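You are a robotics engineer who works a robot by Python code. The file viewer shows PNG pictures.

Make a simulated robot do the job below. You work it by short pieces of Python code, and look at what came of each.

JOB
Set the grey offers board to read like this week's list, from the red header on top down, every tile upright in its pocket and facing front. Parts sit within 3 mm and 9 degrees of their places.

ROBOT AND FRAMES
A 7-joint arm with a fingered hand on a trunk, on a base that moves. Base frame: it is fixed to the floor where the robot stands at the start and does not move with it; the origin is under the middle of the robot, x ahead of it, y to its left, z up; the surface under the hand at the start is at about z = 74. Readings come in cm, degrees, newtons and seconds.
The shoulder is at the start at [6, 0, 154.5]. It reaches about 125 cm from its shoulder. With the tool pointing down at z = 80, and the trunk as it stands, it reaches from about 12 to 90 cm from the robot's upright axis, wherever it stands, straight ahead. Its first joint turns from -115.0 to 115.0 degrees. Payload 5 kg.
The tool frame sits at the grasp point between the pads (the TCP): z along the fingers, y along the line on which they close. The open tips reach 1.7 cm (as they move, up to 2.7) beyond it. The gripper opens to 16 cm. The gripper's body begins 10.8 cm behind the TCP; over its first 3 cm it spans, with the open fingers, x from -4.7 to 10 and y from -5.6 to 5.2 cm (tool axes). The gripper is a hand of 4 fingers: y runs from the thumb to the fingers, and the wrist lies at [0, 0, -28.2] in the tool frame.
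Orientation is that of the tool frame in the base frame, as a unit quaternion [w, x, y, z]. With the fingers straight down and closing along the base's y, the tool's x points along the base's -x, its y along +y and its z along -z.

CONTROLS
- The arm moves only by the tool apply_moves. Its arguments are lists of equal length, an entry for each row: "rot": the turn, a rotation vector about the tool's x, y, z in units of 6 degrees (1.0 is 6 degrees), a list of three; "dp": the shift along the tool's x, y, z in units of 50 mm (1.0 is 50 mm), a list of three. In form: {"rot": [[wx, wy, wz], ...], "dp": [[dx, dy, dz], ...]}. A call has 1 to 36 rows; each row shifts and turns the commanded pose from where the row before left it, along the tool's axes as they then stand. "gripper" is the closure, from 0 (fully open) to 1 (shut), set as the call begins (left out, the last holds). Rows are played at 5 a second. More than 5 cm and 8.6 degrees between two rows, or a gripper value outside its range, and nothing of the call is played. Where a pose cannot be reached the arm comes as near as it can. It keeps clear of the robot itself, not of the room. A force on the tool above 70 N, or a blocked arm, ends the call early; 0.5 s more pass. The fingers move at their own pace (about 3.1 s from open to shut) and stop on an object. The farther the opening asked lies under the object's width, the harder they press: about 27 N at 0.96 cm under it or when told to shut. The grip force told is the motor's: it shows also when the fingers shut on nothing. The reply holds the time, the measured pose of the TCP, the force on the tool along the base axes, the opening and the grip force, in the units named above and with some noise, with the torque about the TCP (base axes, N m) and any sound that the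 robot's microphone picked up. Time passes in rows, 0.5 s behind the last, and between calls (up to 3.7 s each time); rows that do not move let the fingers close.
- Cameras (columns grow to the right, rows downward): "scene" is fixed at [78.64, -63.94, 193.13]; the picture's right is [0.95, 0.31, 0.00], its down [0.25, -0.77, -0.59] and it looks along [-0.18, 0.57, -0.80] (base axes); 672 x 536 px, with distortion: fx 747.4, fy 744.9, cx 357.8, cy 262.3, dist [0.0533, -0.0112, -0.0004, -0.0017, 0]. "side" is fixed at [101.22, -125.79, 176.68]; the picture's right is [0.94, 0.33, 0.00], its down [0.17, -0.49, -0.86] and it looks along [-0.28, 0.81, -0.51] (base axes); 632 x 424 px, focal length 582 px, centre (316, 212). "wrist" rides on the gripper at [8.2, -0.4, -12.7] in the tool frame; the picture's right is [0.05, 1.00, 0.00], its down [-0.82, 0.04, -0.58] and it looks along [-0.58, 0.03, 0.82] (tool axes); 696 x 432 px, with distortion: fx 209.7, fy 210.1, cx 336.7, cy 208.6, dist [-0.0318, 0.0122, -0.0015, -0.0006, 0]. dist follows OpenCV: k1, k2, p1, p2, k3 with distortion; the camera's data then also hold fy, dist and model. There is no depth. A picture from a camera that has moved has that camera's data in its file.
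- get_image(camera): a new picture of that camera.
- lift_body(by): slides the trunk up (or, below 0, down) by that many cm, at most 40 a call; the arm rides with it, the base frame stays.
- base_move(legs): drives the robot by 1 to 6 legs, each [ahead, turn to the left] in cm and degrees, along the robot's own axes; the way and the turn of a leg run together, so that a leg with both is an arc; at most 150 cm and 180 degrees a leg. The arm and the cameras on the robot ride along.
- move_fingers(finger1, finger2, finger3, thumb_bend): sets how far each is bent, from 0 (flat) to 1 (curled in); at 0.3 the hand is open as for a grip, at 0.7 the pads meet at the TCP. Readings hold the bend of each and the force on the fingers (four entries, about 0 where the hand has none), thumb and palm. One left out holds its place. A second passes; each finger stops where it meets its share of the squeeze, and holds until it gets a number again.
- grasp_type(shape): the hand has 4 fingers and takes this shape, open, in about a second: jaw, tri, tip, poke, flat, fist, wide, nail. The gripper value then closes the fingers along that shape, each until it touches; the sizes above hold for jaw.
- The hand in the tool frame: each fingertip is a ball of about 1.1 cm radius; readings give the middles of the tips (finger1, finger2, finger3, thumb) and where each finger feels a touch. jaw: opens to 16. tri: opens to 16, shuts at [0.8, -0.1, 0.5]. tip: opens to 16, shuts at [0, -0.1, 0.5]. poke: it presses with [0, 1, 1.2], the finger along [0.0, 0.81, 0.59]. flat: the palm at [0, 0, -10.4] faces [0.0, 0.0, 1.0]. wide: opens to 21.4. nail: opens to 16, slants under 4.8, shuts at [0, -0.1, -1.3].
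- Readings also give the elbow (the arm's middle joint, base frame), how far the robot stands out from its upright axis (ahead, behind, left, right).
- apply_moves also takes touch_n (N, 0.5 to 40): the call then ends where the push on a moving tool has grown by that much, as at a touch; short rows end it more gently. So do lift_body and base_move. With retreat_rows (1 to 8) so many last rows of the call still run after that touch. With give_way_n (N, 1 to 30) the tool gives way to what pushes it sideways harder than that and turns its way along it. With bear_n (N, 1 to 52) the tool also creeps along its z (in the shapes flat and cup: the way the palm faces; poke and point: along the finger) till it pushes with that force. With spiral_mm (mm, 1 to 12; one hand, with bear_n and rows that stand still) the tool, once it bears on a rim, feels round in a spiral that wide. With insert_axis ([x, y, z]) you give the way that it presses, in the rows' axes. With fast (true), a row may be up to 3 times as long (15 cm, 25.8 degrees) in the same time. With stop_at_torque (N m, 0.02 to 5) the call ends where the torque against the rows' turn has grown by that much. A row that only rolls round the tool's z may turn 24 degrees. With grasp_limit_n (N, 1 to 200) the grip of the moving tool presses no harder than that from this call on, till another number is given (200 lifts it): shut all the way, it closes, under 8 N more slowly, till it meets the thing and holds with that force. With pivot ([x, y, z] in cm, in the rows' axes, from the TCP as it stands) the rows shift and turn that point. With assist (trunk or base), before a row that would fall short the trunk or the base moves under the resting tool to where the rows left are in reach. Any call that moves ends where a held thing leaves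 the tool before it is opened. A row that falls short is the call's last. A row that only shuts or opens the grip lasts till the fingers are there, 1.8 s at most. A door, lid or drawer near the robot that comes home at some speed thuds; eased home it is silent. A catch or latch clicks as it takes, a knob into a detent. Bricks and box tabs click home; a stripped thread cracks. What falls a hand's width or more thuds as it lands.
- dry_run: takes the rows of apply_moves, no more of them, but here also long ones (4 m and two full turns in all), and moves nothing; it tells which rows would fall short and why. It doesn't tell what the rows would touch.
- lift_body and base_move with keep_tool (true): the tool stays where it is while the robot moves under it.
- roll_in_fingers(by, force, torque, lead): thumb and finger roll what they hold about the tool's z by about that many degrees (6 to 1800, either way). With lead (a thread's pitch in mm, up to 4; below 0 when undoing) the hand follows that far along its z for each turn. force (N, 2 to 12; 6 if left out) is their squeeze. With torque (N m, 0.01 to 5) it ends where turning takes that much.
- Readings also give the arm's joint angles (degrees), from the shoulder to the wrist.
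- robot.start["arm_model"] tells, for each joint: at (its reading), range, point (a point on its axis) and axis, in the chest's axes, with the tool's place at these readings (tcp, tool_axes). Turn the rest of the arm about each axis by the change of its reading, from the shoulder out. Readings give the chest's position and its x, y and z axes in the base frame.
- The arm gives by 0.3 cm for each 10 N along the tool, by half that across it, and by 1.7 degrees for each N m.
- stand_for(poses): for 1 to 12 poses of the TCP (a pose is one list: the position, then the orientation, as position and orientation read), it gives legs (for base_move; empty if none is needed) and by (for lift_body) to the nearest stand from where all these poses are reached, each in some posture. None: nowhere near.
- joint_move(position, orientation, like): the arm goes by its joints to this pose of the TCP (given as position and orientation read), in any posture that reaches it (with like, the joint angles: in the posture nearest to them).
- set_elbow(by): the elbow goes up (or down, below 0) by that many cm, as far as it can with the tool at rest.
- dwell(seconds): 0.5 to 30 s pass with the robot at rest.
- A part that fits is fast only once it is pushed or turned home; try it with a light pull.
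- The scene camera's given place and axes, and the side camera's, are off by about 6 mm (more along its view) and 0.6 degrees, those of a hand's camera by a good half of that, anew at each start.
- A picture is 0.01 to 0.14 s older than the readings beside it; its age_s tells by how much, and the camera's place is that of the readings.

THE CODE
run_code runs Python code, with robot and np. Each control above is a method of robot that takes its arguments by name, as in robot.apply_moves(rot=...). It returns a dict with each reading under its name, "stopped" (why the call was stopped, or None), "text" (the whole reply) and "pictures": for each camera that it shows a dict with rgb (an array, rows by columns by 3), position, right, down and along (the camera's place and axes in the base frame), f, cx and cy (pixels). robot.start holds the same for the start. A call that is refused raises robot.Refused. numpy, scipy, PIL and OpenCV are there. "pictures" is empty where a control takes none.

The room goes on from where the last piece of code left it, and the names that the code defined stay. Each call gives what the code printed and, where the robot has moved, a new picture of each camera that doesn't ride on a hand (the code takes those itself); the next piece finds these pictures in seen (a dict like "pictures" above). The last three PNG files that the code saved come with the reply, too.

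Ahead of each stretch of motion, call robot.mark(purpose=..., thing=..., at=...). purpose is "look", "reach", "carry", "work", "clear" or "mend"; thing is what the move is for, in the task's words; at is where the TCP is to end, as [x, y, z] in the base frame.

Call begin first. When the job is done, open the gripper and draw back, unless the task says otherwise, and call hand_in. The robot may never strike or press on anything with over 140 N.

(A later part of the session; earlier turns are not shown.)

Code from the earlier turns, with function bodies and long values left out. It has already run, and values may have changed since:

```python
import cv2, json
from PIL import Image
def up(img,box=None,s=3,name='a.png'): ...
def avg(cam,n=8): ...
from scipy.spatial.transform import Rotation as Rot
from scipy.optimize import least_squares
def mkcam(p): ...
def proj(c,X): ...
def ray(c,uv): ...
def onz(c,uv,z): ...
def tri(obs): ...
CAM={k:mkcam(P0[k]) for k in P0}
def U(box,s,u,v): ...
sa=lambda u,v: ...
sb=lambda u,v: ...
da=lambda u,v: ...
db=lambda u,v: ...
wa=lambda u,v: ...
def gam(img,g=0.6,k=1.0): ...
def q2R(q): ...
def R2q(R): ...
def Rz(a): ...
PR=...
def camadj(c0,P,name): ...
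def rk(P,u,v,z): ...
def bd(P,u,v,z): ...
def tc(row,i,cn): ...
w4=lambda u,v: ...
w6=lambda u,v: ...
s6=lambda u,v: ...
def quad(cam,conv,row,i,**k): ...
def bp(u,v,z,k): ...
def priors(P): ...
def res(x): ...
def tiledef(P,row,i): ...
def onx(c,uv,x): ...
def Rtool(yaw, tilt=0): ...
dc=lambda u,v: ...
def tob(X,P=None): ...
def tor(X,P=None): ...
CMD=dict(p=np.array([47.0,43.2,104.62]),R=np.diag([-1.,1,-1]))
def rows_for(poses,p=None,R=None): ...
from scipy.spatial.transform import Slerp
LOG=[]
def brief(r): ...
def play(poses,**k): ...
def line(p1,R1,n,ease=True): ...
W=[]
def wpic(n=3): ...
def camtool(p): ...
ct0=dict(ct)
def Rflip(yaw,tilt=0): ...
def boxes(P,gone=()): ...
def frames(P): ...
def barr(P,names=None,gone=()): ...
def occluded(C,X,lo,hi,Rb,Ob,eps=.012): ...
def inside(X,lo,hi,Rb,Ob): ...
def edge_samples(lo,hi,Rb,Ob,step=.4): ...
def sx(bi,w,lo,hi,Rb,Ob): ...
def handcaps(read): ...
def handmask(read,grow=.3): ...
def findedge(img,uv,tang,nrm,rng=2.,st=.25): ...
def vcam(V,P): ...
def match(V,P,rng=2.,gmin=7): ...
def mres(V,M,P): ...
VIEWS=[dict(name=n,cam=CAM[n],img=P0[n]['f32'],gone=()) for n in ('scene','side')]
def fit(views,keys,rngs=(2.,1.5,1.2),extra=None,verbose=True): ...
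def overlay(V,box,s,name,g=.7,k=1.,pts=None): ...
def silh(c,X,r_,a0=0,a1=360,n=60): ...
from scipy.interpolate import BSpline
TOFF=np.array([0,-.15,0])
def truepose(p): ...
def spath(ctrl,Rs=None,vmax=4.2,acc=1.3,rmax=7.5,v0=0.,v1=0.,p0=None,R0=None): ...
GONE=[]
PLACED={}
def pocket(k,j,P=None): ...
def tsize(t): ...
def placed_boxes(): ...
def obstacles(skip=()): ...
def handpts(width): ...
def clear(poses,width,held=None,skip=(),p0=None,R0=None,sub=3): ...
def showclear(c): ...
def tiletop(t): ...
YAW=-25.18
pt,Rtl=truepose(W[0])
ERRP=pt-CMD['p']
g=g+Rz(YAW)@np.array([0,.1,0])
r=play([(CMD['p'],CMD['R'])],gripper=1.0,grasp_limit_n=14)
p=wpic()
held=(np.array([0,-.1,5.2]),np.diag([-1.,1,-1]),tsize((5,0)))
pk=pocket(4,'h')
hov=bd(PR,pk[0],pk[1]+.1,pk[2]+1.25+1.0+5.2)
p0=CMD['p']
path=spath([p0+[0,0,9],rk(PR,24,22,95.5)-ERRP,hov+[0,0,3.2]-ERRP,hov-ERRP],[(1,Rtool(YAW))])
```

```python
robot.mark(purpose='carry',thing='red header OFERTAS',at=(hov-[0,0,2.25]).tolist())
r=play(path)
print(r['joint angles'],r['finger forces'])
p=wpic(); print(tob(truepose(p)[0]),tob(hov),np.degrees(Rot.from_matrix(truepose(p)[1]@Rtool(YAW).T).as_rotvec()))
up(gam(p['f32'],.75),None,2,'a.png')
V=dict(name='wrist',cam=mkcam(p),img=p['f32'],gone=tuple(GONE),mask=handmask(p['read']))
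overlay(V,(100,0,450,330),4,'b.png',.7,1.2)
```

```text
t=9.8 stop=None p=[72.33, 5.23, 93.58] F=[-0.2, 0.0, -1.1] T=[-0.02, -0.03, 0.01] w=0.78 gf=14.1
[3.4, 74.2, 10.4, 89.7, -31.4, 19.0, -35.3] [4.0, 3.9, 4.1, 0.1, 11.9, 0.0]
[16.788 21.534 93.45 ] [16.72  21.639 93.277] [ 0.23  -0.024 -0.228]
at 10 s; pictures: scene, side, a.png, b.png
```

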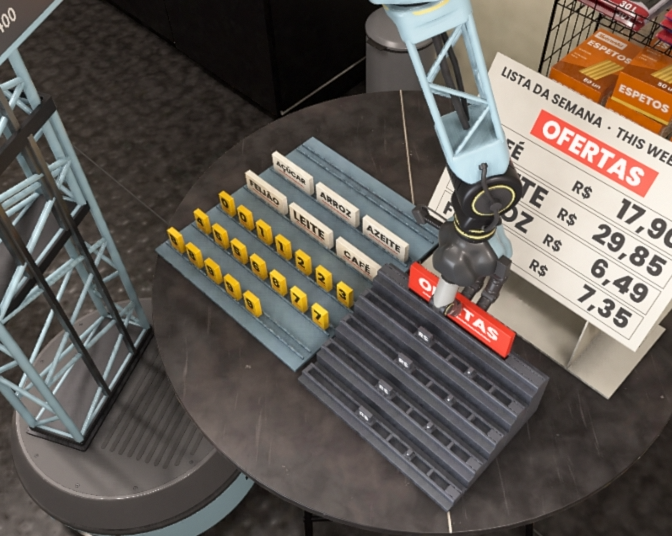

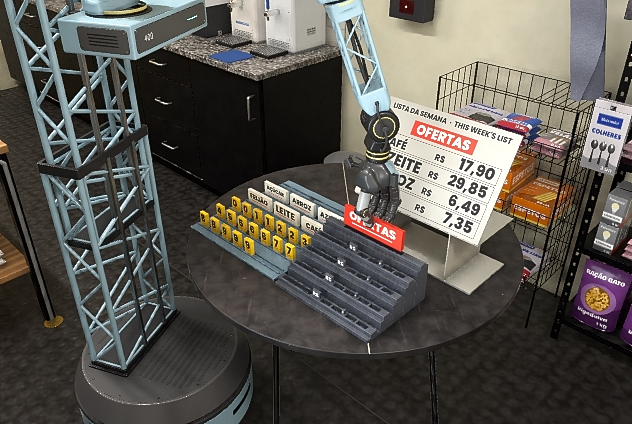

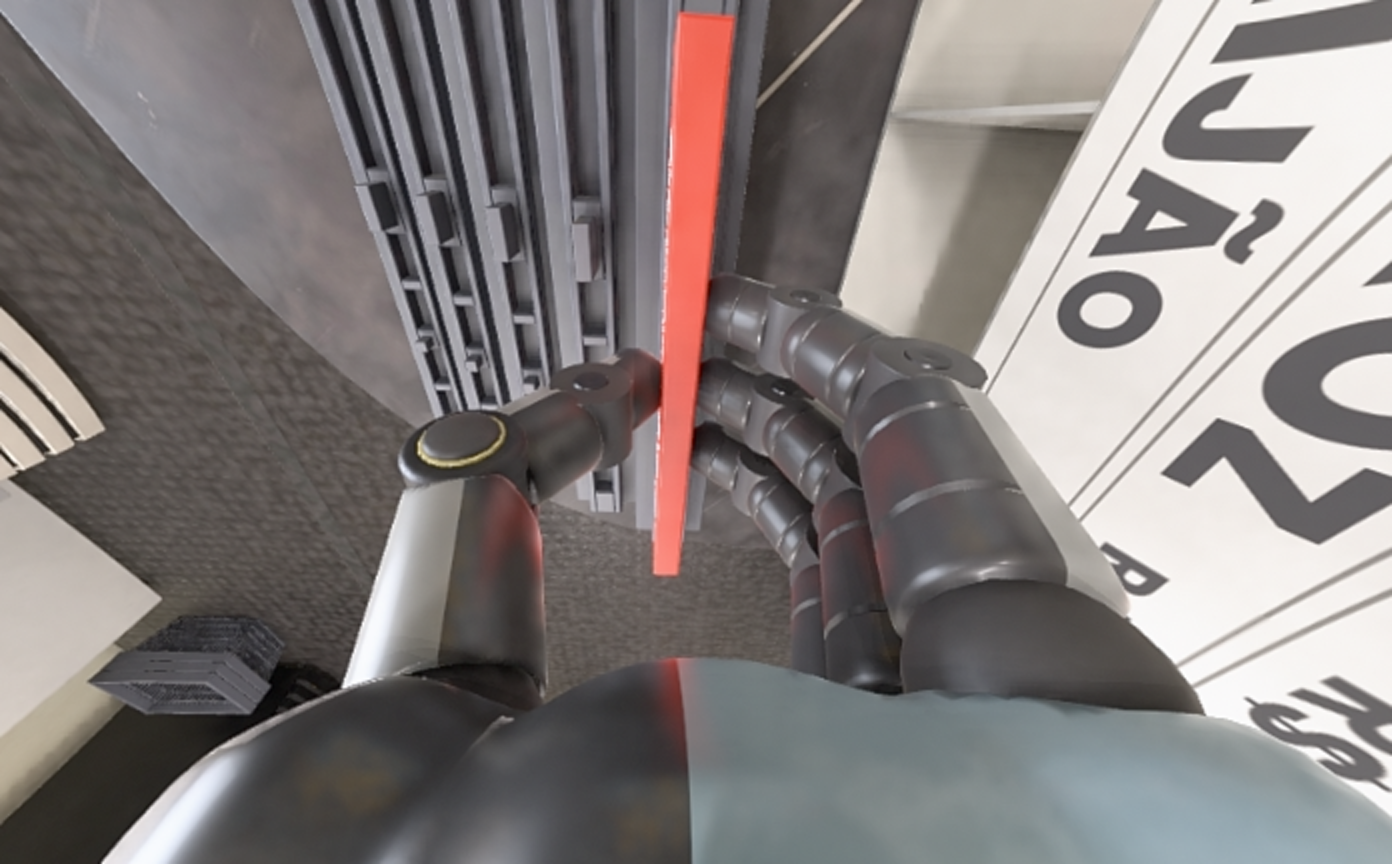

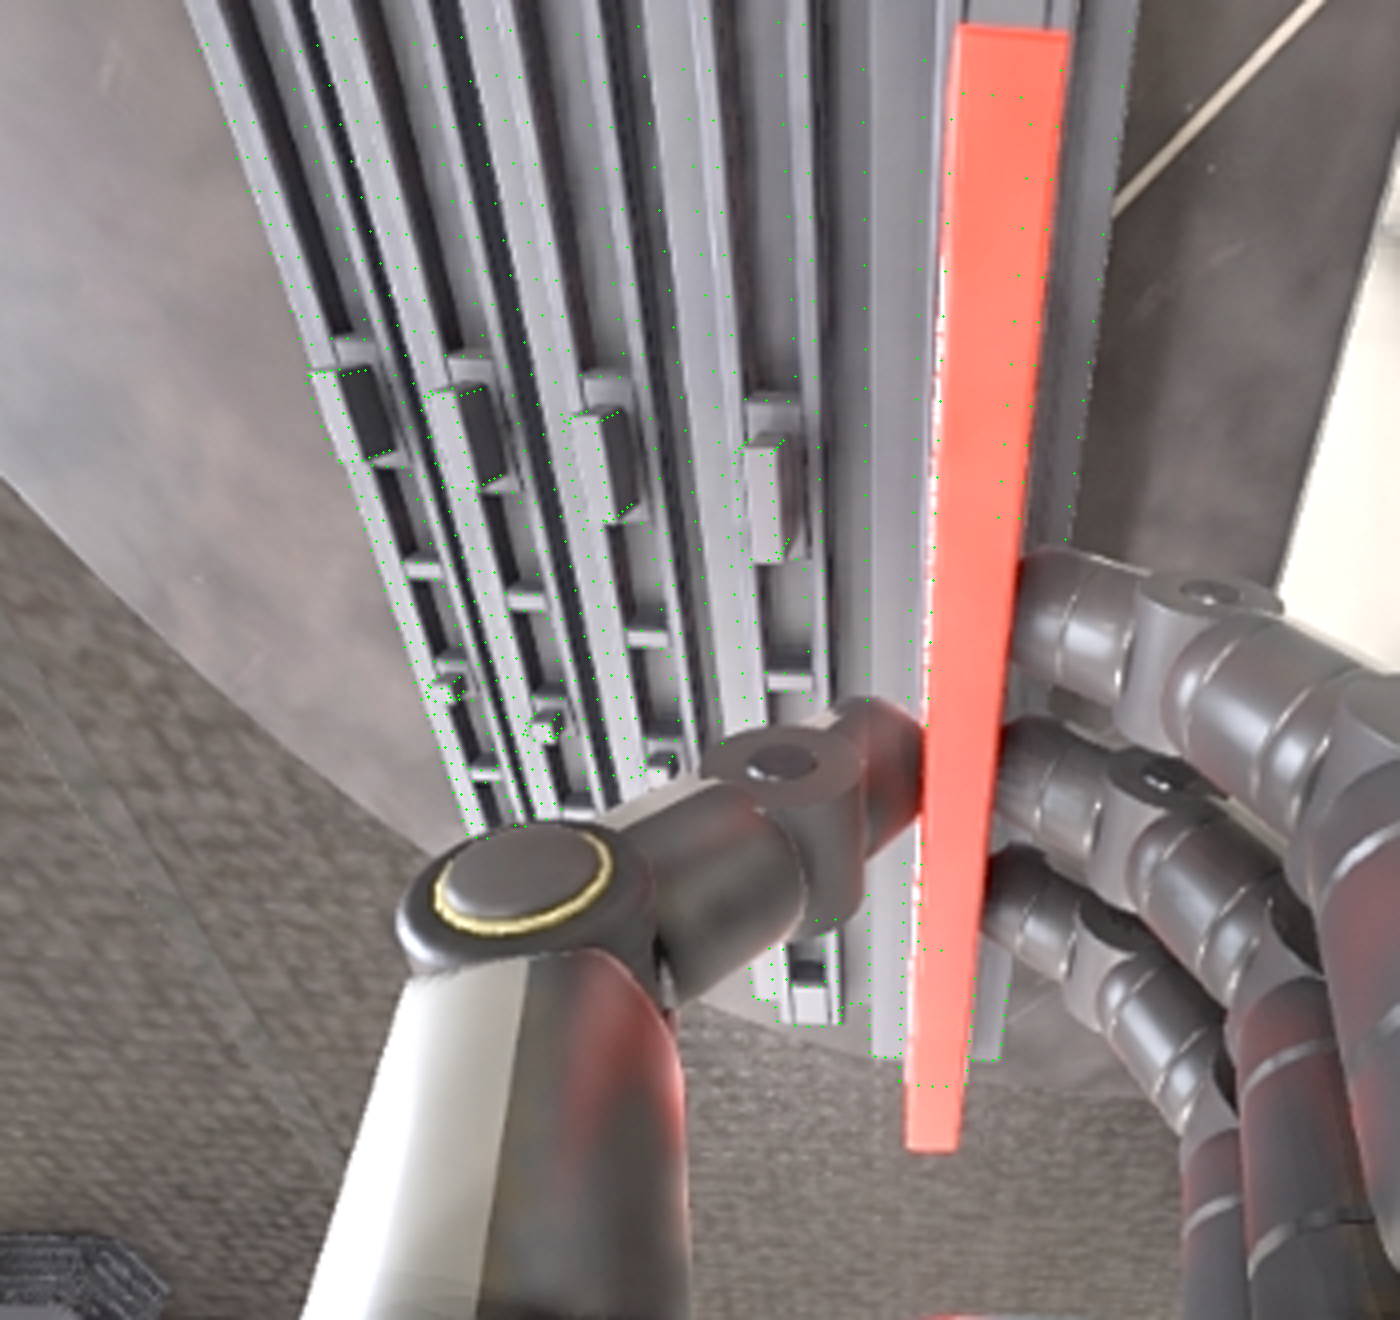

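```python
SPH=np.random.RandomState(0).randn(150,3); SPH/=np.linalg.norm(SPH,axis=1)[:,None]
def capsmask(c,shape,caps,pt,Rt_,grow=.3):
    m=np.zeros(shape,np.uint8)
    for a,b,r_ in caps:
        pts=np.vstack([a+SPH*(r_+grow),b+SPH*(r_+grow)])@Rt_.T+pt
        cv2.fillConvexPoly(m,cv2.convexHull(np.round(proj(c,pts)).astype(np.int32)),1)
    return m>0
BODY=[(np.array([0,0,-14.]),np.array([0,0,-15.]),6.3),(np.array([0,0,-18.]),np.array([0,0,-45.]),5.5),(np.array([4,0,-14.]),np.array([8.3,-.4,-13.]),2.)]
def fixedview(name,read,pt,Rt_,n=4):
    p,_=avg(name,n); V=dict(name=name,cam=CAM[name],img=p['f32'],gone=tuple(GONE))
    V['mask']=capsmask(vcam(V,PR),p['f32'].shape[:2],handcaps(read)+BODY,pt,Rt_); return V
NV=[0]
def addid(V):
    NV[0]+=1; V['id']=f'V{NV[0]}'
    for k in ['tx','ty','tz','wx','wy','wz']: PR[V['id']+k]=0.
    return V
def vkeys(V): return [V['id']+k for k in ['tx','ty','tz','wx','wy','wz']]
def vprior(views): return lambda P:[P[k]/(.08 if k[-2]=='t' else .15) for V in views if 'id' in V for k in vkeys(V)]
def boxarr(c,R,s): return (np.array([[-s[0]/2,-s[1]/2,0]]),np.array([[s[0]/2,s[1]/2,s[2]]]),R[None],np.asarray(c)[None])
def cat(a,b): return tuple(np.concatenate([x,y]) for x,y in zip(a,b))
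def tilematch(V,c,R,s,rng,occ=None,gmin=12):
    A=boxarr(c,R,s); bi,w,ax,eid=edge_samples(*A,.2 if V['name']=='wrist' else .3); X=sx(bi,w,*A); cam=vcam(V,PR); uv=proj(cam,X); H,Wd=V['img'].shape[:2]
    k=(uv[:,0]>3)&(uv[:,0]<Wd-4)&(uv[:,1]>3)&(uv[:,1]<H-4)&~occluded(cam['C'],X,*A,eps=.004)
    if occ is not None: k&=~occluded(cam['C'],X,*occ,eps=-.03)
    bi,w,ax,eid,X,uv=[a[k] for a in (bi,w,ax,eid,X,uv)]
    if V.get('mask') is not None:
        k=~V['mask'][uv[:,1].round().astype(int),uv[:,0].round().astype(int)]; bi,w,ax,eid,X,uv=[a[k] for a in (bi,w,ax,eid,X,uv)]
    if len(bi)==0: return None
    tg=proj(cam,X+.01*R.T[ax])-uv; sc=np.linalg.norm(tg,axis=1)/.01; tg/=np.linalg.norm(tg,axis=1)[:,None]; nr=np.stack([-tg[:,1],tg[:,0]],1)
    off,g,ok=findedge(V['img'],uv,tg,nr,rng); k=ok&(g>gmin)&(sc>1.5)
    return dict(L=((X-c)@R)[k],uv=(uv+off[:,None]*nr)[k],nr=nr[k],g=g[k],eid=eid[k],alluv=uv,cam=cam)
def fittile(views,c,R,s,rngs=(4,3,2,1.5,1.2),occ=None,prior=None,wv=None):
    c0,R0=np.array(c,float),R.copy(); x=np.zeros(6)
    pose=lambda x:(c0+x[:3],Rot.from_rotvec(np.radians(x[3:])).as_matrix()@R0)
    for rng in rngs:
        Ms=[tilematch(V,*pose(x),s,rng if V['name']=='wrist' else min(rng,2),occ) for V in views]
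        def f(x):
            c,R=pose(x); r=[]
            for V,M in zip(views,Ms):
                if M is None or not len(M['g']): continue
                _,inv,cn=np.unique(M['eid'],return_inverse=True,return_counts=True)
                e=((proj(M['cam'],M['L']@R.T+c)-M['uv'])*M['nr']).sum(1)
                e=np.sign(e)*.5*np.sqrt(np.log1p((e/.5)**2))
                r.append(e*np.minimum(M['g']/40,1)**.5/np.sqrt(np.maximum(cn[inv]/3,1))/(.35 if V['name']=='wrist' else .5))
            return np.r_[np.concatenate(r),x/np.array([.6,.6,.6,6,4,3]),prior(c,R) if prior else []]
        o=least_squares(f,x,diff_step=None,x_scale=[.1,.1,.1,1,1,1]); x=o.x
    sdv=np.sqrt(np.diag(np.linalg.inv(o.jac.T@o.jac)))
    return (*pose(x),sdv,Ms)
def bang(R): return np.degrees(Rot.from_matrix(Rz(PR['bth']).T@R).as_rotvec())
def tileshow(views,Ms,c,name='a.png',half=(60,40,40),sz=640):
    ims=[]
    for V,M,h in zip(views,Ms,half):
        u=np.round(proj(vcam(V,PR),c)).astype(int); x0,y0=max(u[0]-h,0),max(u[1]-h,0); s=sz/(2*h)
        crop=gam(V['img'],.75)[y0:y0+2*h,x0:x0+2*h]; crop=np.pad(crop,((0,2*h-crop.shape[0]),(0,2*h-crop.shape[1]),(0,0)))
        im=cv2.resize(crop,(sz,sz),interpolation=cv2.INTER_CUBIC)
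        for q,col in ((match(V,PR)['alluv'],(0,255,0)),(M['alluv'] if M else [],(0,0,255))):
            for p in q:
                p=(p-[x0,y0]+.5)*s-.5; cv2.circle(im,(int(round(p[0])),int(round(p[1]))),1,col,-1)
        ims.append(im)
    Image.fromarray(np.hstack(ims)).save(name)
pt,Rtl=truepose(W[-1]); rd=W[-1]['read']
c0=pt+Rtl@np.array([0,-.45,5.2]); R0=Rtl@Rot.from_euler('x',4,degrees=True).as_matrix()@np.diag([-1.,1,-1])
V['extra']=boxarr(c0,R0,tsize((5,0))); VIEWS.append(V)
for v_ in VIEWS[2:]: addid(v_)
GEO=[k for k in PR if k!='tz' and k[0]!='V']
Ms=fit(VIEWS,GEO+[k for v_ in VIEWS[2:] for k in vkeys(v_)],(2.5,2.,1.5,1.2),extra=vprior(VIEWS))
vs=[V,fixedview('scene',rd,pt,Rtl),fixedview('side',rd,pt,Rtl)]
c,R,sdv,Ms=fittile(vs,c0,R0,tsize((5,0)))
print('tile bottom',tob(c),'pocket',pocket(4,'h'),'ang',bang(R),'sd',sdv, 'in tool',(c-pt)@Rtl)
for v_ in vs[1:]: v_['extra']=boxarr(c,R,tsize((5,0)))
tileshow(vs,Ms,c+[0,0,3],half=(150,70,45))
```

```text
rx=10.54±0.14; ry=11.24±0.14; rth=-25.08±0.08; rW=40.03±0.08; rD=44.02±0.06; rz=74.79±0.15; t=1.18±0.00; dw=3.03±0.01; dz=79.85±0.15; nw=11.06±0.02; nz=79.83±0.15; hw=20.04±0.04; hz=80.82±0.15; v0=3.46±0.04; du0=3.50±0.06; dup=5.52±0.01; nu0=7.01±0.07; nup=13.04±0.04; hu=20.03±0.08; bx=48.02±0.12; by=-7.41±0.13; bth=-25.12±0.08; bW=33.57±0.05; sd=4.80±0.01; sh=2.61±0.01; bz=75.40±0.15; rv0=1.18±0.01; rv1=3.52±0.01; rh=1.24±0.01; pv0=1.65±0.01; pv1=3.09±0.01; nL=0.83±0.02; nR=12.09±0.02; pw=3.24±0.01; p0=17.39±0.03; p1=21.17±0.03; p2=25.99±0.04; p3=29.80±0.04; hL=6.62±0.03; hR=26.90±0.05; scenetx=0.05±0.16; scenety=-0.04±0.16; scenetz=1.71±0.20; scenewx=-0.47±0.05; scenewy=0.55±0.06; scenewz=-0.07±0.07; sidetx=0.12±0.21; sidety=0.17±0.17; sidetz=0.31±0.25; sidewx=0.30±0.04; sidewy=-0.02±0.07; sidewz=-0.10±0.06; wristtx=-0.27±0.13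; wristty=0.27±0.13; wristtz=-0.13±0.15; wristwx=0.18±0.07; wristwy=0.16±0.08; wristwz=0.35±0.09; v1=9.97±0.03; v2=16.49±0.04; v3=24.01±0.05; v4=31.53±0.06; v5=39.57±0.08; sL=12.70±0.02; sR=15.24±0.02; sH=3.25±0.01; sv0=2.03±0.01; sv1=2.77±0.01; cL=23.23±0.03; cR=23.92±0.04; cH=2.46±0.02; cv0=1.96±0.02; cv1=2.77±0.02; V1tx=0.04±0.06; V1ty=0.06±0.06; V1tz=0.01±0.05; V1wx=0.01±0.07; V1wy=0.07±0.07; V1wz=-0.02±0.07; V2tx=0.02±0.05; V2ty=-0.04±0.05; V2tz=0.02±0.04; V2wx=0.04±0.07; V2wy=0.03±0.07; V2wz=0.02±0.07; V3tx=0.00±0.05; V3ty=-0.02±0.05; V3tz=-0.04±0.04; V3wx=-0.03±0.07; V3wy=0.01±0.07; V3wz=0.04±0.07; V4tx=-0.10±0.06; V4ty=0.03±0.05; V4tz=0.00±0.05; V4wx=0.06±0.08; V4wy=-0.03±0.08; V4wz=0.13±0.08
[(2942, 0.19), (2952, 0.23), (2367, 0.16), (1236, 0.18), (836, 0.19), (756, 0.19)]
tile bottom [16.802 21.243 88.332] pocket [16.76  21.588 85.833] ang [-1.228  0.415 -0.229] sd [0.014 0.016 0.031 0.208 0.197 0.062] in tool [-0.055 -0.247  5.117]
at 10 s; pictures: a.png
```

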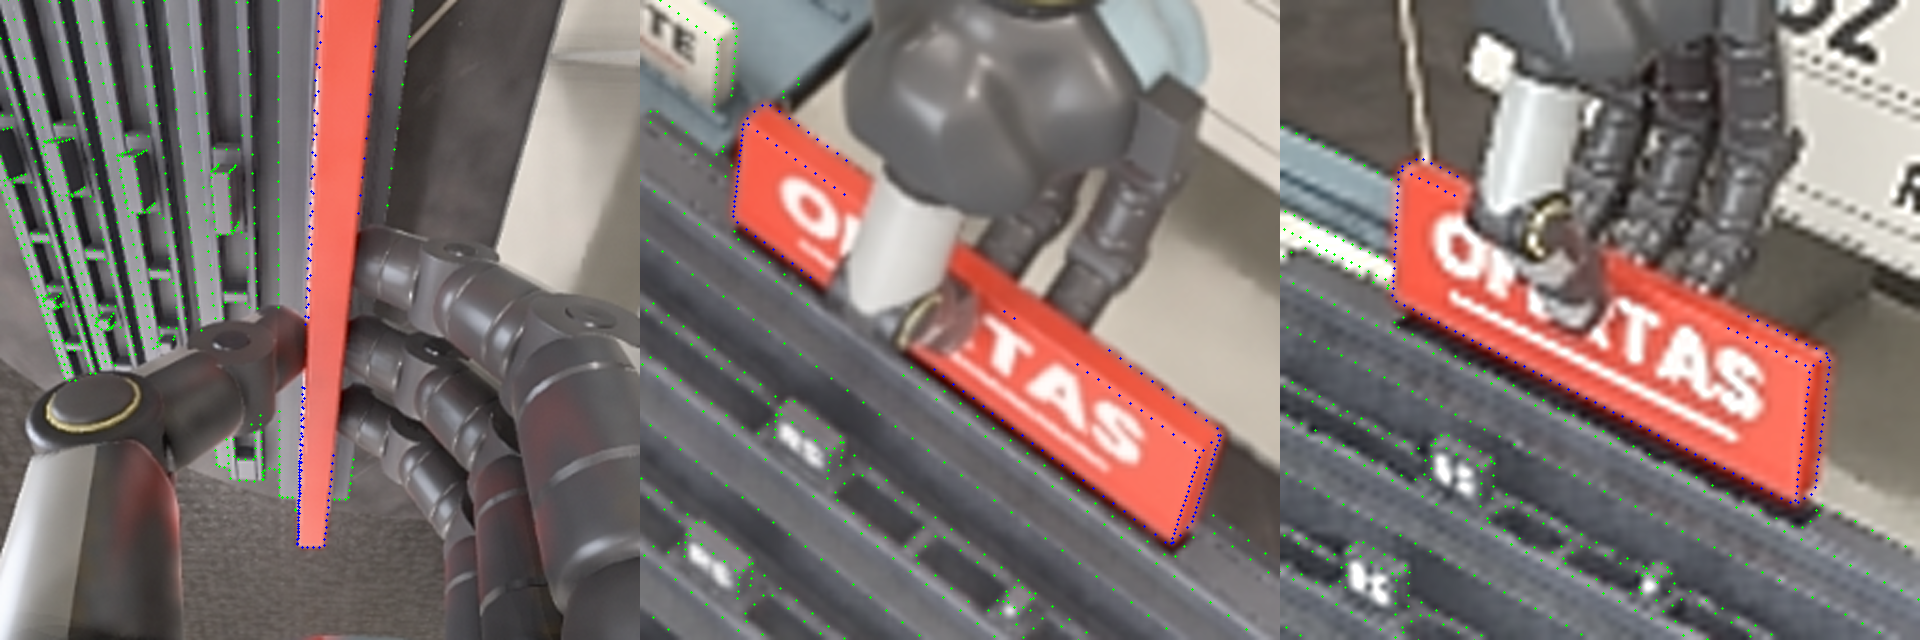

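```python
def zoomfit(V,M,box,s,name,g=.8):
    im=cv2.resize(gam(V['img'],g)[box[1]:box[3],box[0]:box[2]],None,fx=s,fy=s,interpolation=cv2.INTER_CUBIC)
    for q,col in ((match(V,PR)['alluv'],(0,255,0)),(M['alluv'],(0,0,255))):
        for p in q:
            p=(p-box[:2]+.5)*s-.5; cv2.circle(im,(int(round(p[0])),int(round(p[1]))),1,col,-1)
    Image.fromarray(im).save(name)
zoomfit(vs[0],Ms[0],(305,0,395,110),11,'a.png')
zoomfit(vs[0],Ms[0],(300,190,370,300),11,'b.png')
for sub in ([0],[1,2]):
    c_,R_,sd2,_=fittile([vs[i] for i in sub],c,R,tsize((5,0)),rngs=(2,1.5,1.2)); print(sub,tob(c_),bang(R_),sd2)
```

```text
[0] [16.82  21.224 88.267] [-1.339  0.024 -0.315] [0.032 0.026 0.096 0.445 0.561 0.063]
[1, 2] [16.797 21.311 88.312] [-1.8    0.352  0.235] [0.031 0.083 0.086 0.639 0.413 0.253]
at 10 s; pictures: a.png, b.png
```

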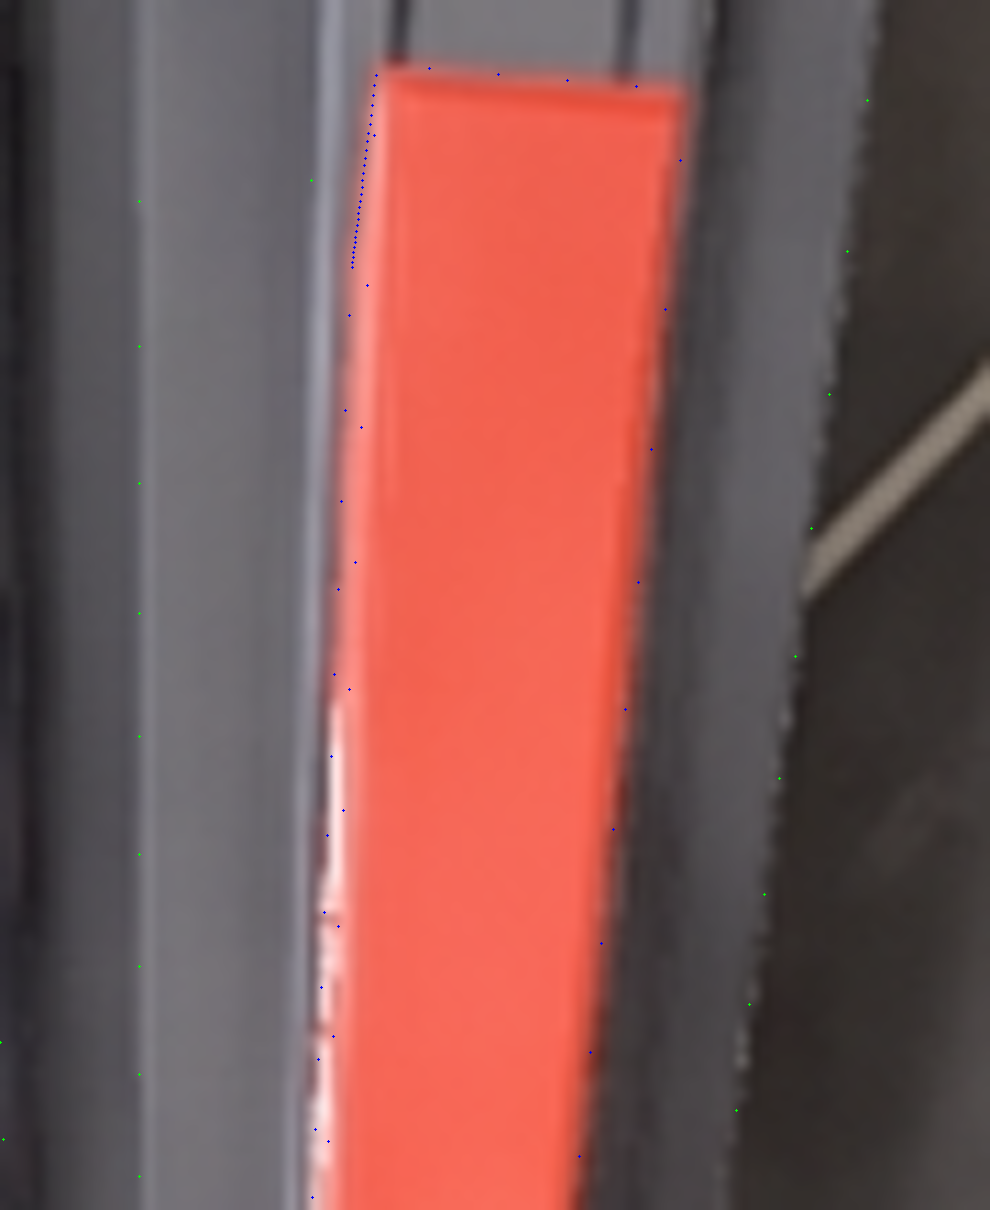

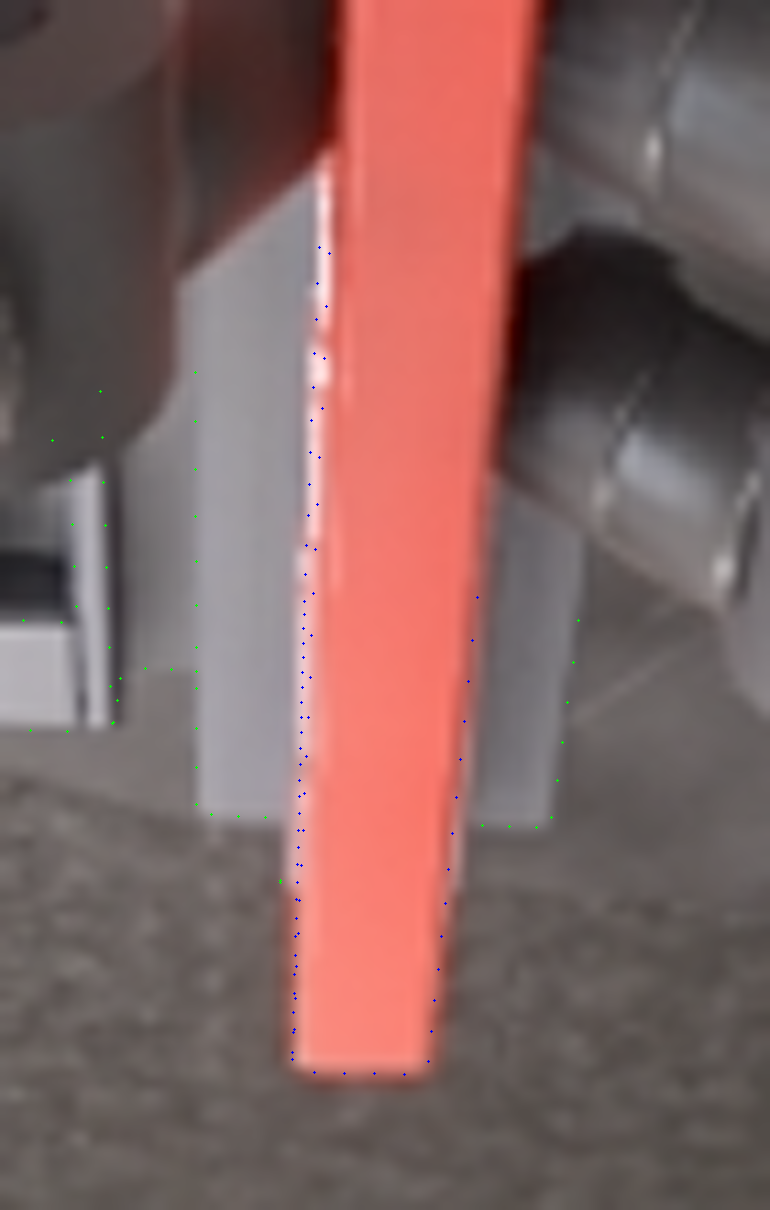

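```python
def cmd_for(c,R,c1,R1,base=None):
    base=base or CMD; D=R1@R.T
    return c1+D@(base['p']-c),D@base['R']
Rb=Rz(PR['bth']); pk=pocket(4,'h')
c=c+Rb@np.array([0,.01,0]); R=Rb@Rot.from_rotvec(np.radians([-1.4,.3,-.2])).as_matrix()
poses=[cmd_for(c,R,bd(PR,pk[0],pk[1],pk[2]+h),Rb) for h in (2.1,1.7,1.4,1.1,.8,.5,.25,0.05,-.1)]
hand0=dict(CMD)
r=play(poses,touch_n=4)
print(r['text'])
p=wpic(); pt,Rtl=truepose(p); print(tob(pt))
up(gam(p['f32'],.75),None,2,'a.png')
```

```text
t=12.1 stop=stopped in row 9: the force on the tool changed by as much as was asked; the commanded pose now lies on the row's line, as far along as the tool got p=[72.48, 5.55, 91.04] F=[-0.5, -0.4, -1.1] T=[0.05, 0.01, -0.02] w=0.84 gf=14.2
time: 12.1
position: [72.48, 5.55, 91.04]
orientation: [0.005, 0.218, 0.976, 0.009]
contact_force: [-0.5, -0.4, -1.1]
wrist_torque: [0.05, 0.01, -0.02]
gripper_width: 0.84
gripper_force: 14.2
shape: jaw
bend: [0.69, 0.69, 0.69, 0.67]
finger forces: [4.6, 4.4, 4.3, 0.0, 13.3, 0.1]
fingertips: [[3.07, 1.33, 0.56], [0.0, 1.28, 0.64], [-3.04, 1.27, 0.68], [-0.02, -1.65, 0.35]]
touch: [[2.98, 0.51, 0.59], [-0.04, 0.49, 0.61], [-3.03, 0.49, 0.59], [0.04, -0.69, 0.37]]
joint angles: [3.3, 76.7, 10.1, 88.1, -31.6, 17.1, -35.4]
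elbow: [55.62, -2.11, 161.94]
joints allow a turn about the tool's z of: [280.0, -160.0]
trunk travel left (down, up): [-90.0, 9.0]
robot x, y, heading: [-0.13, 0.06, 0.1]
stands out: [79.1, 31.0, 35.0, 35.0]
chest position: [0.04, 0.13, 154.48]
chest axes: [[1.0, 0.0, -0.0001], [0.0, 1.0, -0.0001], [0.0001, 0.0001, 1.0]]
stopped in row 9: the force on the tool changed by as much as was asked; the commanded pose now lies on the row's line, as far along as the tool got
[16.596 22.012 91.046]
at 12 s; pictures: scene, side, a.png
```

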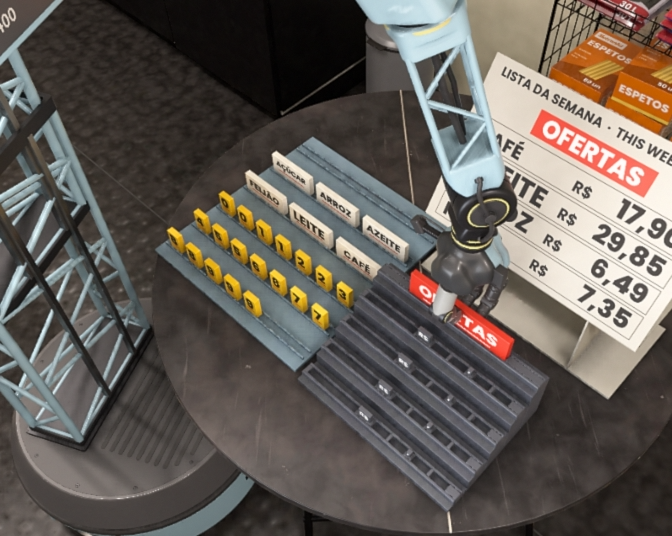

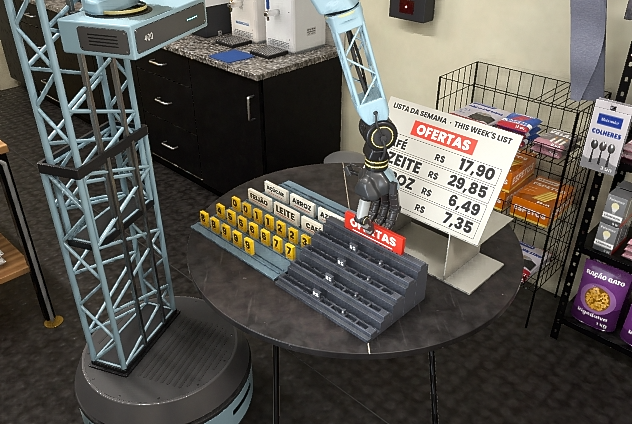

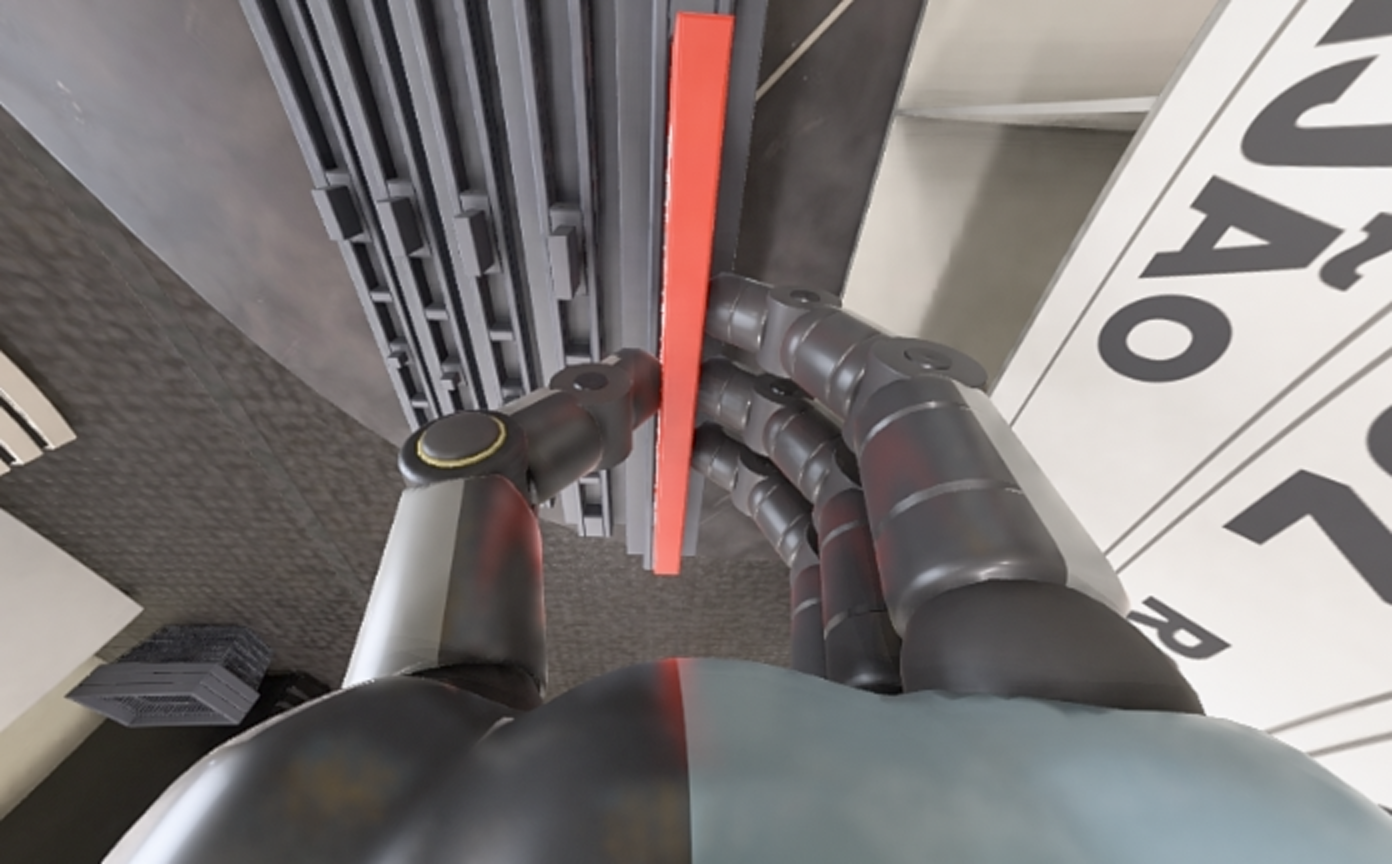

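```python
CMD['p'],CMD['R']=poses[7]
def play(poses,**k):
    pp=dict(CMD); r=robot.apply_moves(**rows_for(poses),**k)
    if r['stopped'] is None:
        CMD['p']=np.array(poses[-1][0],float); CMD['R']=poses[-1][1]
    else:
        import re
        m=re.search(r'row (\d+)',r['stopped']); i=int(m.group(1))-1 if m else len(poses)-1
        a=(pp['p'],pp['R']) if i==0 else poses[i-1]; b=poses[i]; d=b[0]-a[0]
        s=np.clip((np.array(r['position'])-RB-a[0])@d/max(d@d,1e-9),0,1)
        CMD['p']=a[0]+s*d; CMD['R']=Slerp([0,1],Rot.from_matrix([a[1],b[1]]))(s).as_matrix()
    LOG.append(({a:b for a,b in r.items() if a!='pictures'},dict(CMD)))
    print(brief(r)); return r
print([np.array(a['position'])-b['p'] for a,b in LOG[:-1]])
RB=np.array([0.05,0.,0.05])
print([truepose(w_)[0]-w_['cmd']['p'] for w_ in W[:-1]])
cta=camadj(ct0,PR,'wrist'); cta['C']=cta['C']-TOFF
for n,uv,x in [('th mid',(460,440),1.5),('th dist',(590,382),1.25),('f1 mid',(928,356),4.25),('f1 dist',(804,296),4.1)]:
    print(n,onx(cta,wa(*uv),x))
print(handcaps(r)[9:],handcaps(r)[:3])
```

```text
[array([ 0.082,  0.013, -0.1  ]), array([-0.029, -0.051,  0.068]), array([ 0.041, -0.091, -0.012]), array([-0.019, -0.139,  0.231])]
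[array([-0.066, -0.326, -0.071]), array([-0.07 , -0.29 , -0.006]), array([-0.238, -0.176,  0.065]), array([-0.05 , -0.45 ,  0.101])]
th mid [ 1.5   -5.362 -5.131]
th dist [ 1.25  -2.818 -1.724]
f1 mid [ 4.25   5.126 -4.898]
f1 dist [ 4.1    3.416 -1.033]
[(array([-0.02, -1.65,  0.35]), array([ 0.   , -3.022, -1.19 ]), 1.2), (array([ 0.   , -3.022, -1.19 ]), array([ 0.   , -6.165, -4.84 ]), 1.3), (array([ 0.   , -6.165, -4.84 ]), array([  0. ,  -4.2, -10.6]), 1.55)] [(array([3.07, 1.33, 0.56]), array([ 3.07 ,  4.141, -0.172]), 1.15), (array([ 3.07 ,  4.141, -0.172]), array([ 3.07 ,  6.056, -4.488]), 1.25), (array([ 3.07 ,  6.056, -4.488]), array([  3.07,   4.5 , -10.6 ]), 1.45)]
at 12 s; pictures: none, as the robot has not moved
```

```python
KN={}
for wd,pts_ in [(16,[(386,456),(402,375),(1055,385),(1000,317)]),(3.2,[(424,444),(555,380),(972,364),(847,299)]),(.8,[(460,440),(590,382),(928,356),(804,296)])]:
    KN[wd]=np.array([onx(cta,wa(*uv),x)[1:] for uv,x in zip(pts_,[1.5,1.25,4.25,4.1])])
print(KN)
def handcaps(read):
    ft=np.array(read['fingertips']); caps=[]; A=np.array([KN[.8],KN[3.2],KN[16]])
    def ip(y,ys,i):
        if y<ys[0]: return A[0,i]+(A[1,i]-A[0,i])*(y-ys[0])/(ys[1]-ys[0])
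        return np.array([np.interp(y,ys,A[:,i,k]) for k in (0,1)])
    for j in range(3):
        t=ft[j]; d=np.r_[t[0],ip(t[1],[1.33,2.62,9.05],3)]; m=np.r_[t[0],ip(t[1],[1.33,2.62,9.05],2)]; b=np.array([t[0],4.5,-10.6])
        caps+=[(t,d,1.12),(d,m,1.2),(m,b,1.45)]
    t=ft[3]; d=np.r_[0,ip(-t[1],[1.65,2.9,9.2],1)]; m=np.r_[0,ip(-t[1],[1.65,2.9,9.2],0)]; b=np.array([0,-4.2,-10.6])
    return caps+[(t,d,1.25),(d,m,1.3),(m,b,1.55)]
def handpts(width):
    ft=[[x,.95+width/2,.58] for x in (3,0,-3)]+[[0,-1.27-width/2,.36]]
    Pn=[];rad=[];lab=[]
    for i,(a,b,r_) in enumerate(handcaps(dict(fingertips=ft))):
        for s in np.linspace(0,1,11): Pn.append(a+(b-a)*s); rad.append(r_); lab.append(['f1','f2','f3','th'][i//3]+'.'+str(i%3))
    for x in (-2,0,2):
        for y in (-3,0,3): Pn.append([x,y,-13.2]); rad.append(2.8); lab.append('palm')
    Pn.append([8.4,-.4,-13.]); rad.append(2.); lab.append('cam')
    return np.array(Pn,float),np.array(rad),lab
PLACED[(5,0)]=(4,'h')
YAW=PR['bth']; Rb=Rz(YAW)
def Rx(a): return Rot.from_euler('x',a,degrees=True).as_matrix()
def nominal_held(t,dep=.25,du=0.,sw=1.5):
    # flipped hand: tool x = +u, tool y = -v ; dep = TCP below the tile's top
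    Rh=Rx(sw)@np.diag([1.,-1,-1]); s=tsize(t)
    return (np.array([-du,-.1,.45])-Rh@np.array([0,0,s[2]-dep-.45]),Rh,s)
def tool_for(held,c,R):
    Rt_=R@held[1].T; return c-Rt_@held[0],Rt_
def tilepose(k,j,h,th,dv=0.):
    """tile leaning th to the front, its bottom centre h over the pocket floor, its axis through the middle of the part in the pocket"""
    pk=pocket(k,j); ins=max(PR['rh']-h,0)
    return bd(PR,pk[0],pk[1]+dv+ins/2*np.tan(np.radians(th)),pk[2]+h),Rb@Rx(th)
hd=nominal_held((2,2))
for lab,k in (('under header',3),('under tile',2)):
    if k==2: PLACED[(2,2)]=(3,1)
    for th in (6,8,10,12):
        row=[]
        for h in (0,.3,.6):
            p_,R_=tool_for(hd,*tilepose(k,1,h,th))
            row.append([clear([(p_,R_)],wd,p0=p_,R0=R_,sub=1)[0][0] for wd in (.8,1.6)])
        print(lab,th,row)
PLACED.pop((2,2))
```

```text
{16: array([[-6.757, -5.829],
       [-8.57 , -1.873],
       [ 7.238, -5.897],
       [ 8.872, -1.771]]), 3.2: array([[-6.126, -5.345],
       [-3.907, -1.711],
       [ 5.955, -5.165],
       [ 4.682, -1.061]]), 0.8: array([[-5.362, -5.131],
       [-2.818, -1.724],
       [ 5.126, -4.898],
       [ 3.416, -1.033]])}
under header 6 [[(-0.59, 'th.1/P4h'), (-0.82, 'th.1/P4h')], [(-0.44, 'th.1/P4h'), (-0.64, 'th.1/P4h')], [(-0.27, 'th.1/P4h'), (-0.49, 'th.1/P4h')]]
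under header 8 [[(-0.28, 'th.1/P4h'), (-0.51, 'th.1/P4h')], [(-0.13, 'th.1/P4h'), (-0.34, 'th.1/P4h')], [(0.04, 'th.1/P4h'), (-0.18, 'th.1/P4h')]]
under header 10 [[(0.03, 'th.1/P4h'), (-0.2, 'th.1/P4h')], [(0.17, 'th.1/P4h'), (-0.03, 'th.1/P4h')], [(0.34, 'th.1/P4h'), (0.12, 'th.1/P4h')]]
under header 12 [[(0.33, 'th.1/P4h'), (0.11, 'th.1/P4h')], [(0.48, 'th.1/P4h'), (0.27, 'th.1/P4h')], [(0.65, 'th.1/P4h'), (0.43, 'th.1/P4h')]]
under tile 6 [[(-0.07, 'th.1/P31'), (-0.32, 'th.1/P31')], [(0.09, 'th.1/P31'), (-0.14, 'th.1/P31')], [(0.27, 'th.1/P31'), (0.02, 'th.1/P31')]]
under tile 8 [[(0.21, 'th.1/P31'), (-0.03, 'th.1/P31')], [(0.37, 'th.1/P31'), (0.13, 'th.1/P31')], [(0.54, 'th.1/P31'), (0.29, 'th.1/P31')]]
under tile 10 [[(0.49, 'th.1/P31'), (0.25, 'th.1/P31')], [(0.65, 'th.1/P31'), (0.41, 'th.1/P31')], [(0.81, 'th.1/P31'), (0.57, 'th.1/P31')]]
under tile 12 [[(0.77, 'th.1/P31'), (0.53, 'th.1/P31')], [(0.92, 'th.1/P31'), (0.68, 'th.1/P31')], [(1.08, 'th.1/P31'), (0.84, 'th.1/P31')]]
at 12 s; pictures: none, as the robot has not moved
```

```python
GOPEN=1-2.2/16
ERRP=np.array([-.05,-.2,.03])
top=tiletop((3,2)); hov=top+[0,0,3.2]
p0=CMD['p']
Rs=[(0.06,CMD['R']),(0.36,Rtool(YAW-60)),(0.66,Rtool(YAW-120)),(0.93,Rflip(YAW))]
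path=spath([p0+[0,0,7],bd(PR,2,21,99),hov+[0,0,12]-ERRP,hov-ERRP],Rs,rmax=8.2)
showclear(clear(path,2.2)); print(len(path))
print(robot.dry_run(**rows_for(path))['text'])
```

```text
-0.01 th.0/P4h | -0.0 th.0/P4h | 0.73 th.0/P4h | 2.04 th.0/P4h | 3.1 f3.0/P4h | 3.95 f3.0/P4h | 4.54 f3.0/P4h | 4.85 f3.0/P4h | 5.0 f3.0/P4h | 5.03 f2.0/P4h | 5.0 f2.0/P4h | 5.08 f2.0/P4h | 5.46 f2.0/P4h | 6.1 f2.0/P4h | 6.79 f2.1/P4h | 7.19 f1.1/P4h | 7.48 f1.1/P4h | 6.99 f1.0/br4 | 6.12 f1.0/br4 | 5.27 f1.0/br4 | 4.52 f1.0/br4 | 4.04 f1.0/br4 | 3.96 f1.0/br4 | 4.02 f1.1/dv40 | 3.41 f3.0/T32 | 2.16 f3.0/T32 | 1.76 f3.0/T32
27
every row is in reach
fingertips at the last pose, as now bent (base frame): [[52.9, 16.7, 82.5], [50.2, 17.9, 82.5], [47.5, 19.2, 82.5], [51.5, 20.7, 82.7]]
at 12 s; pictures: scene, side
```

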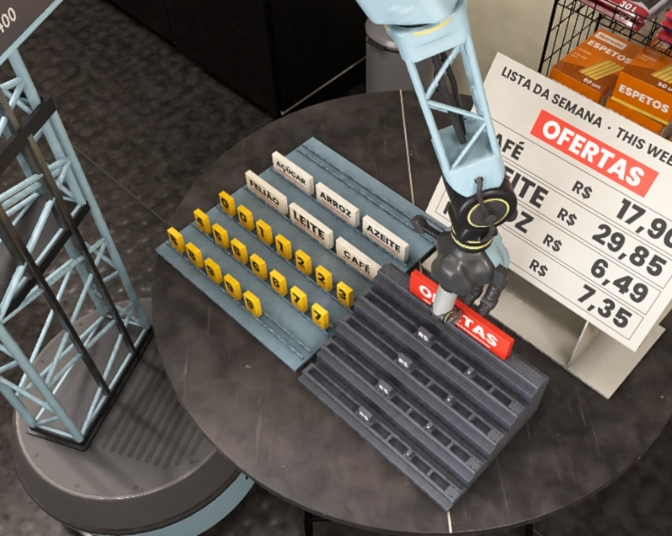

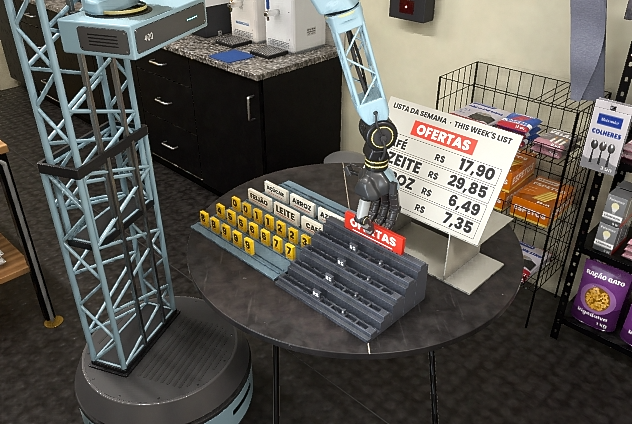

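```python
robot.mark(purpose='clear',thing='red header OFERTAS',at=(CMD['p']+[0,0,4]).tolist())
r=play([(CMD['p'],CMD['R'])],gripper=1-2.8/16)
Rs[0]=(0.08,CMD['R']); Rs[1]=(0.37,Rs[1][1]); Rs[3]=(0.95,Rs[3][1])
path=spath([p0+[0,0,7],bd(PR,2,21,99),hov+[0,0,12]-ERRP,hov-ERRP],Rs,rmax=8.2)
robot.mark(purpose='reach',thing='CAFÉ tile',at=(top-[0,0,.25]).tolist())
r=play(path); print(r['joint angles'],r['elbow'])
p=wpic(); pt,Rtl=truepose(p); print(tor(pt),tor(hov),np.degrees(Rot.from_matrix(Rtl@Rflip(YAW).T).as_rotvec()))
V=dict(name='wrist',cam=mkcam(p),img=p['f32'],gone=tuple(GONE),mask=handmask(p['read']),extra=placed_boxes())
overlay(V,(0,0,696,340),2,'a.png',.75,1.)
```

```text
t=13.5 stop=None p=[72.49, 5.55, 91.02] F=[0.3, -0.6, 0.0] T=[0.01, 0.0, 0.0] w=2.91 gf=0.0
t=19.4 stop=None p=[50.79, 19.38, 83.21] F=[0.4, 0.9, 1.3] T=[-0.01, -0.01, 0.0] w=2.9 gf=0.0
[-10.2, 83.0, 12.8, 105.4, 57.4, -15.2, 70.4] [55.33, 9.68, 156.37]
[32.933 24.487 83.234] [33.077 24.01  83.027] [-0.13  -0.069 -0.059]
at 19 s; pictures: scene, side, a.png
```

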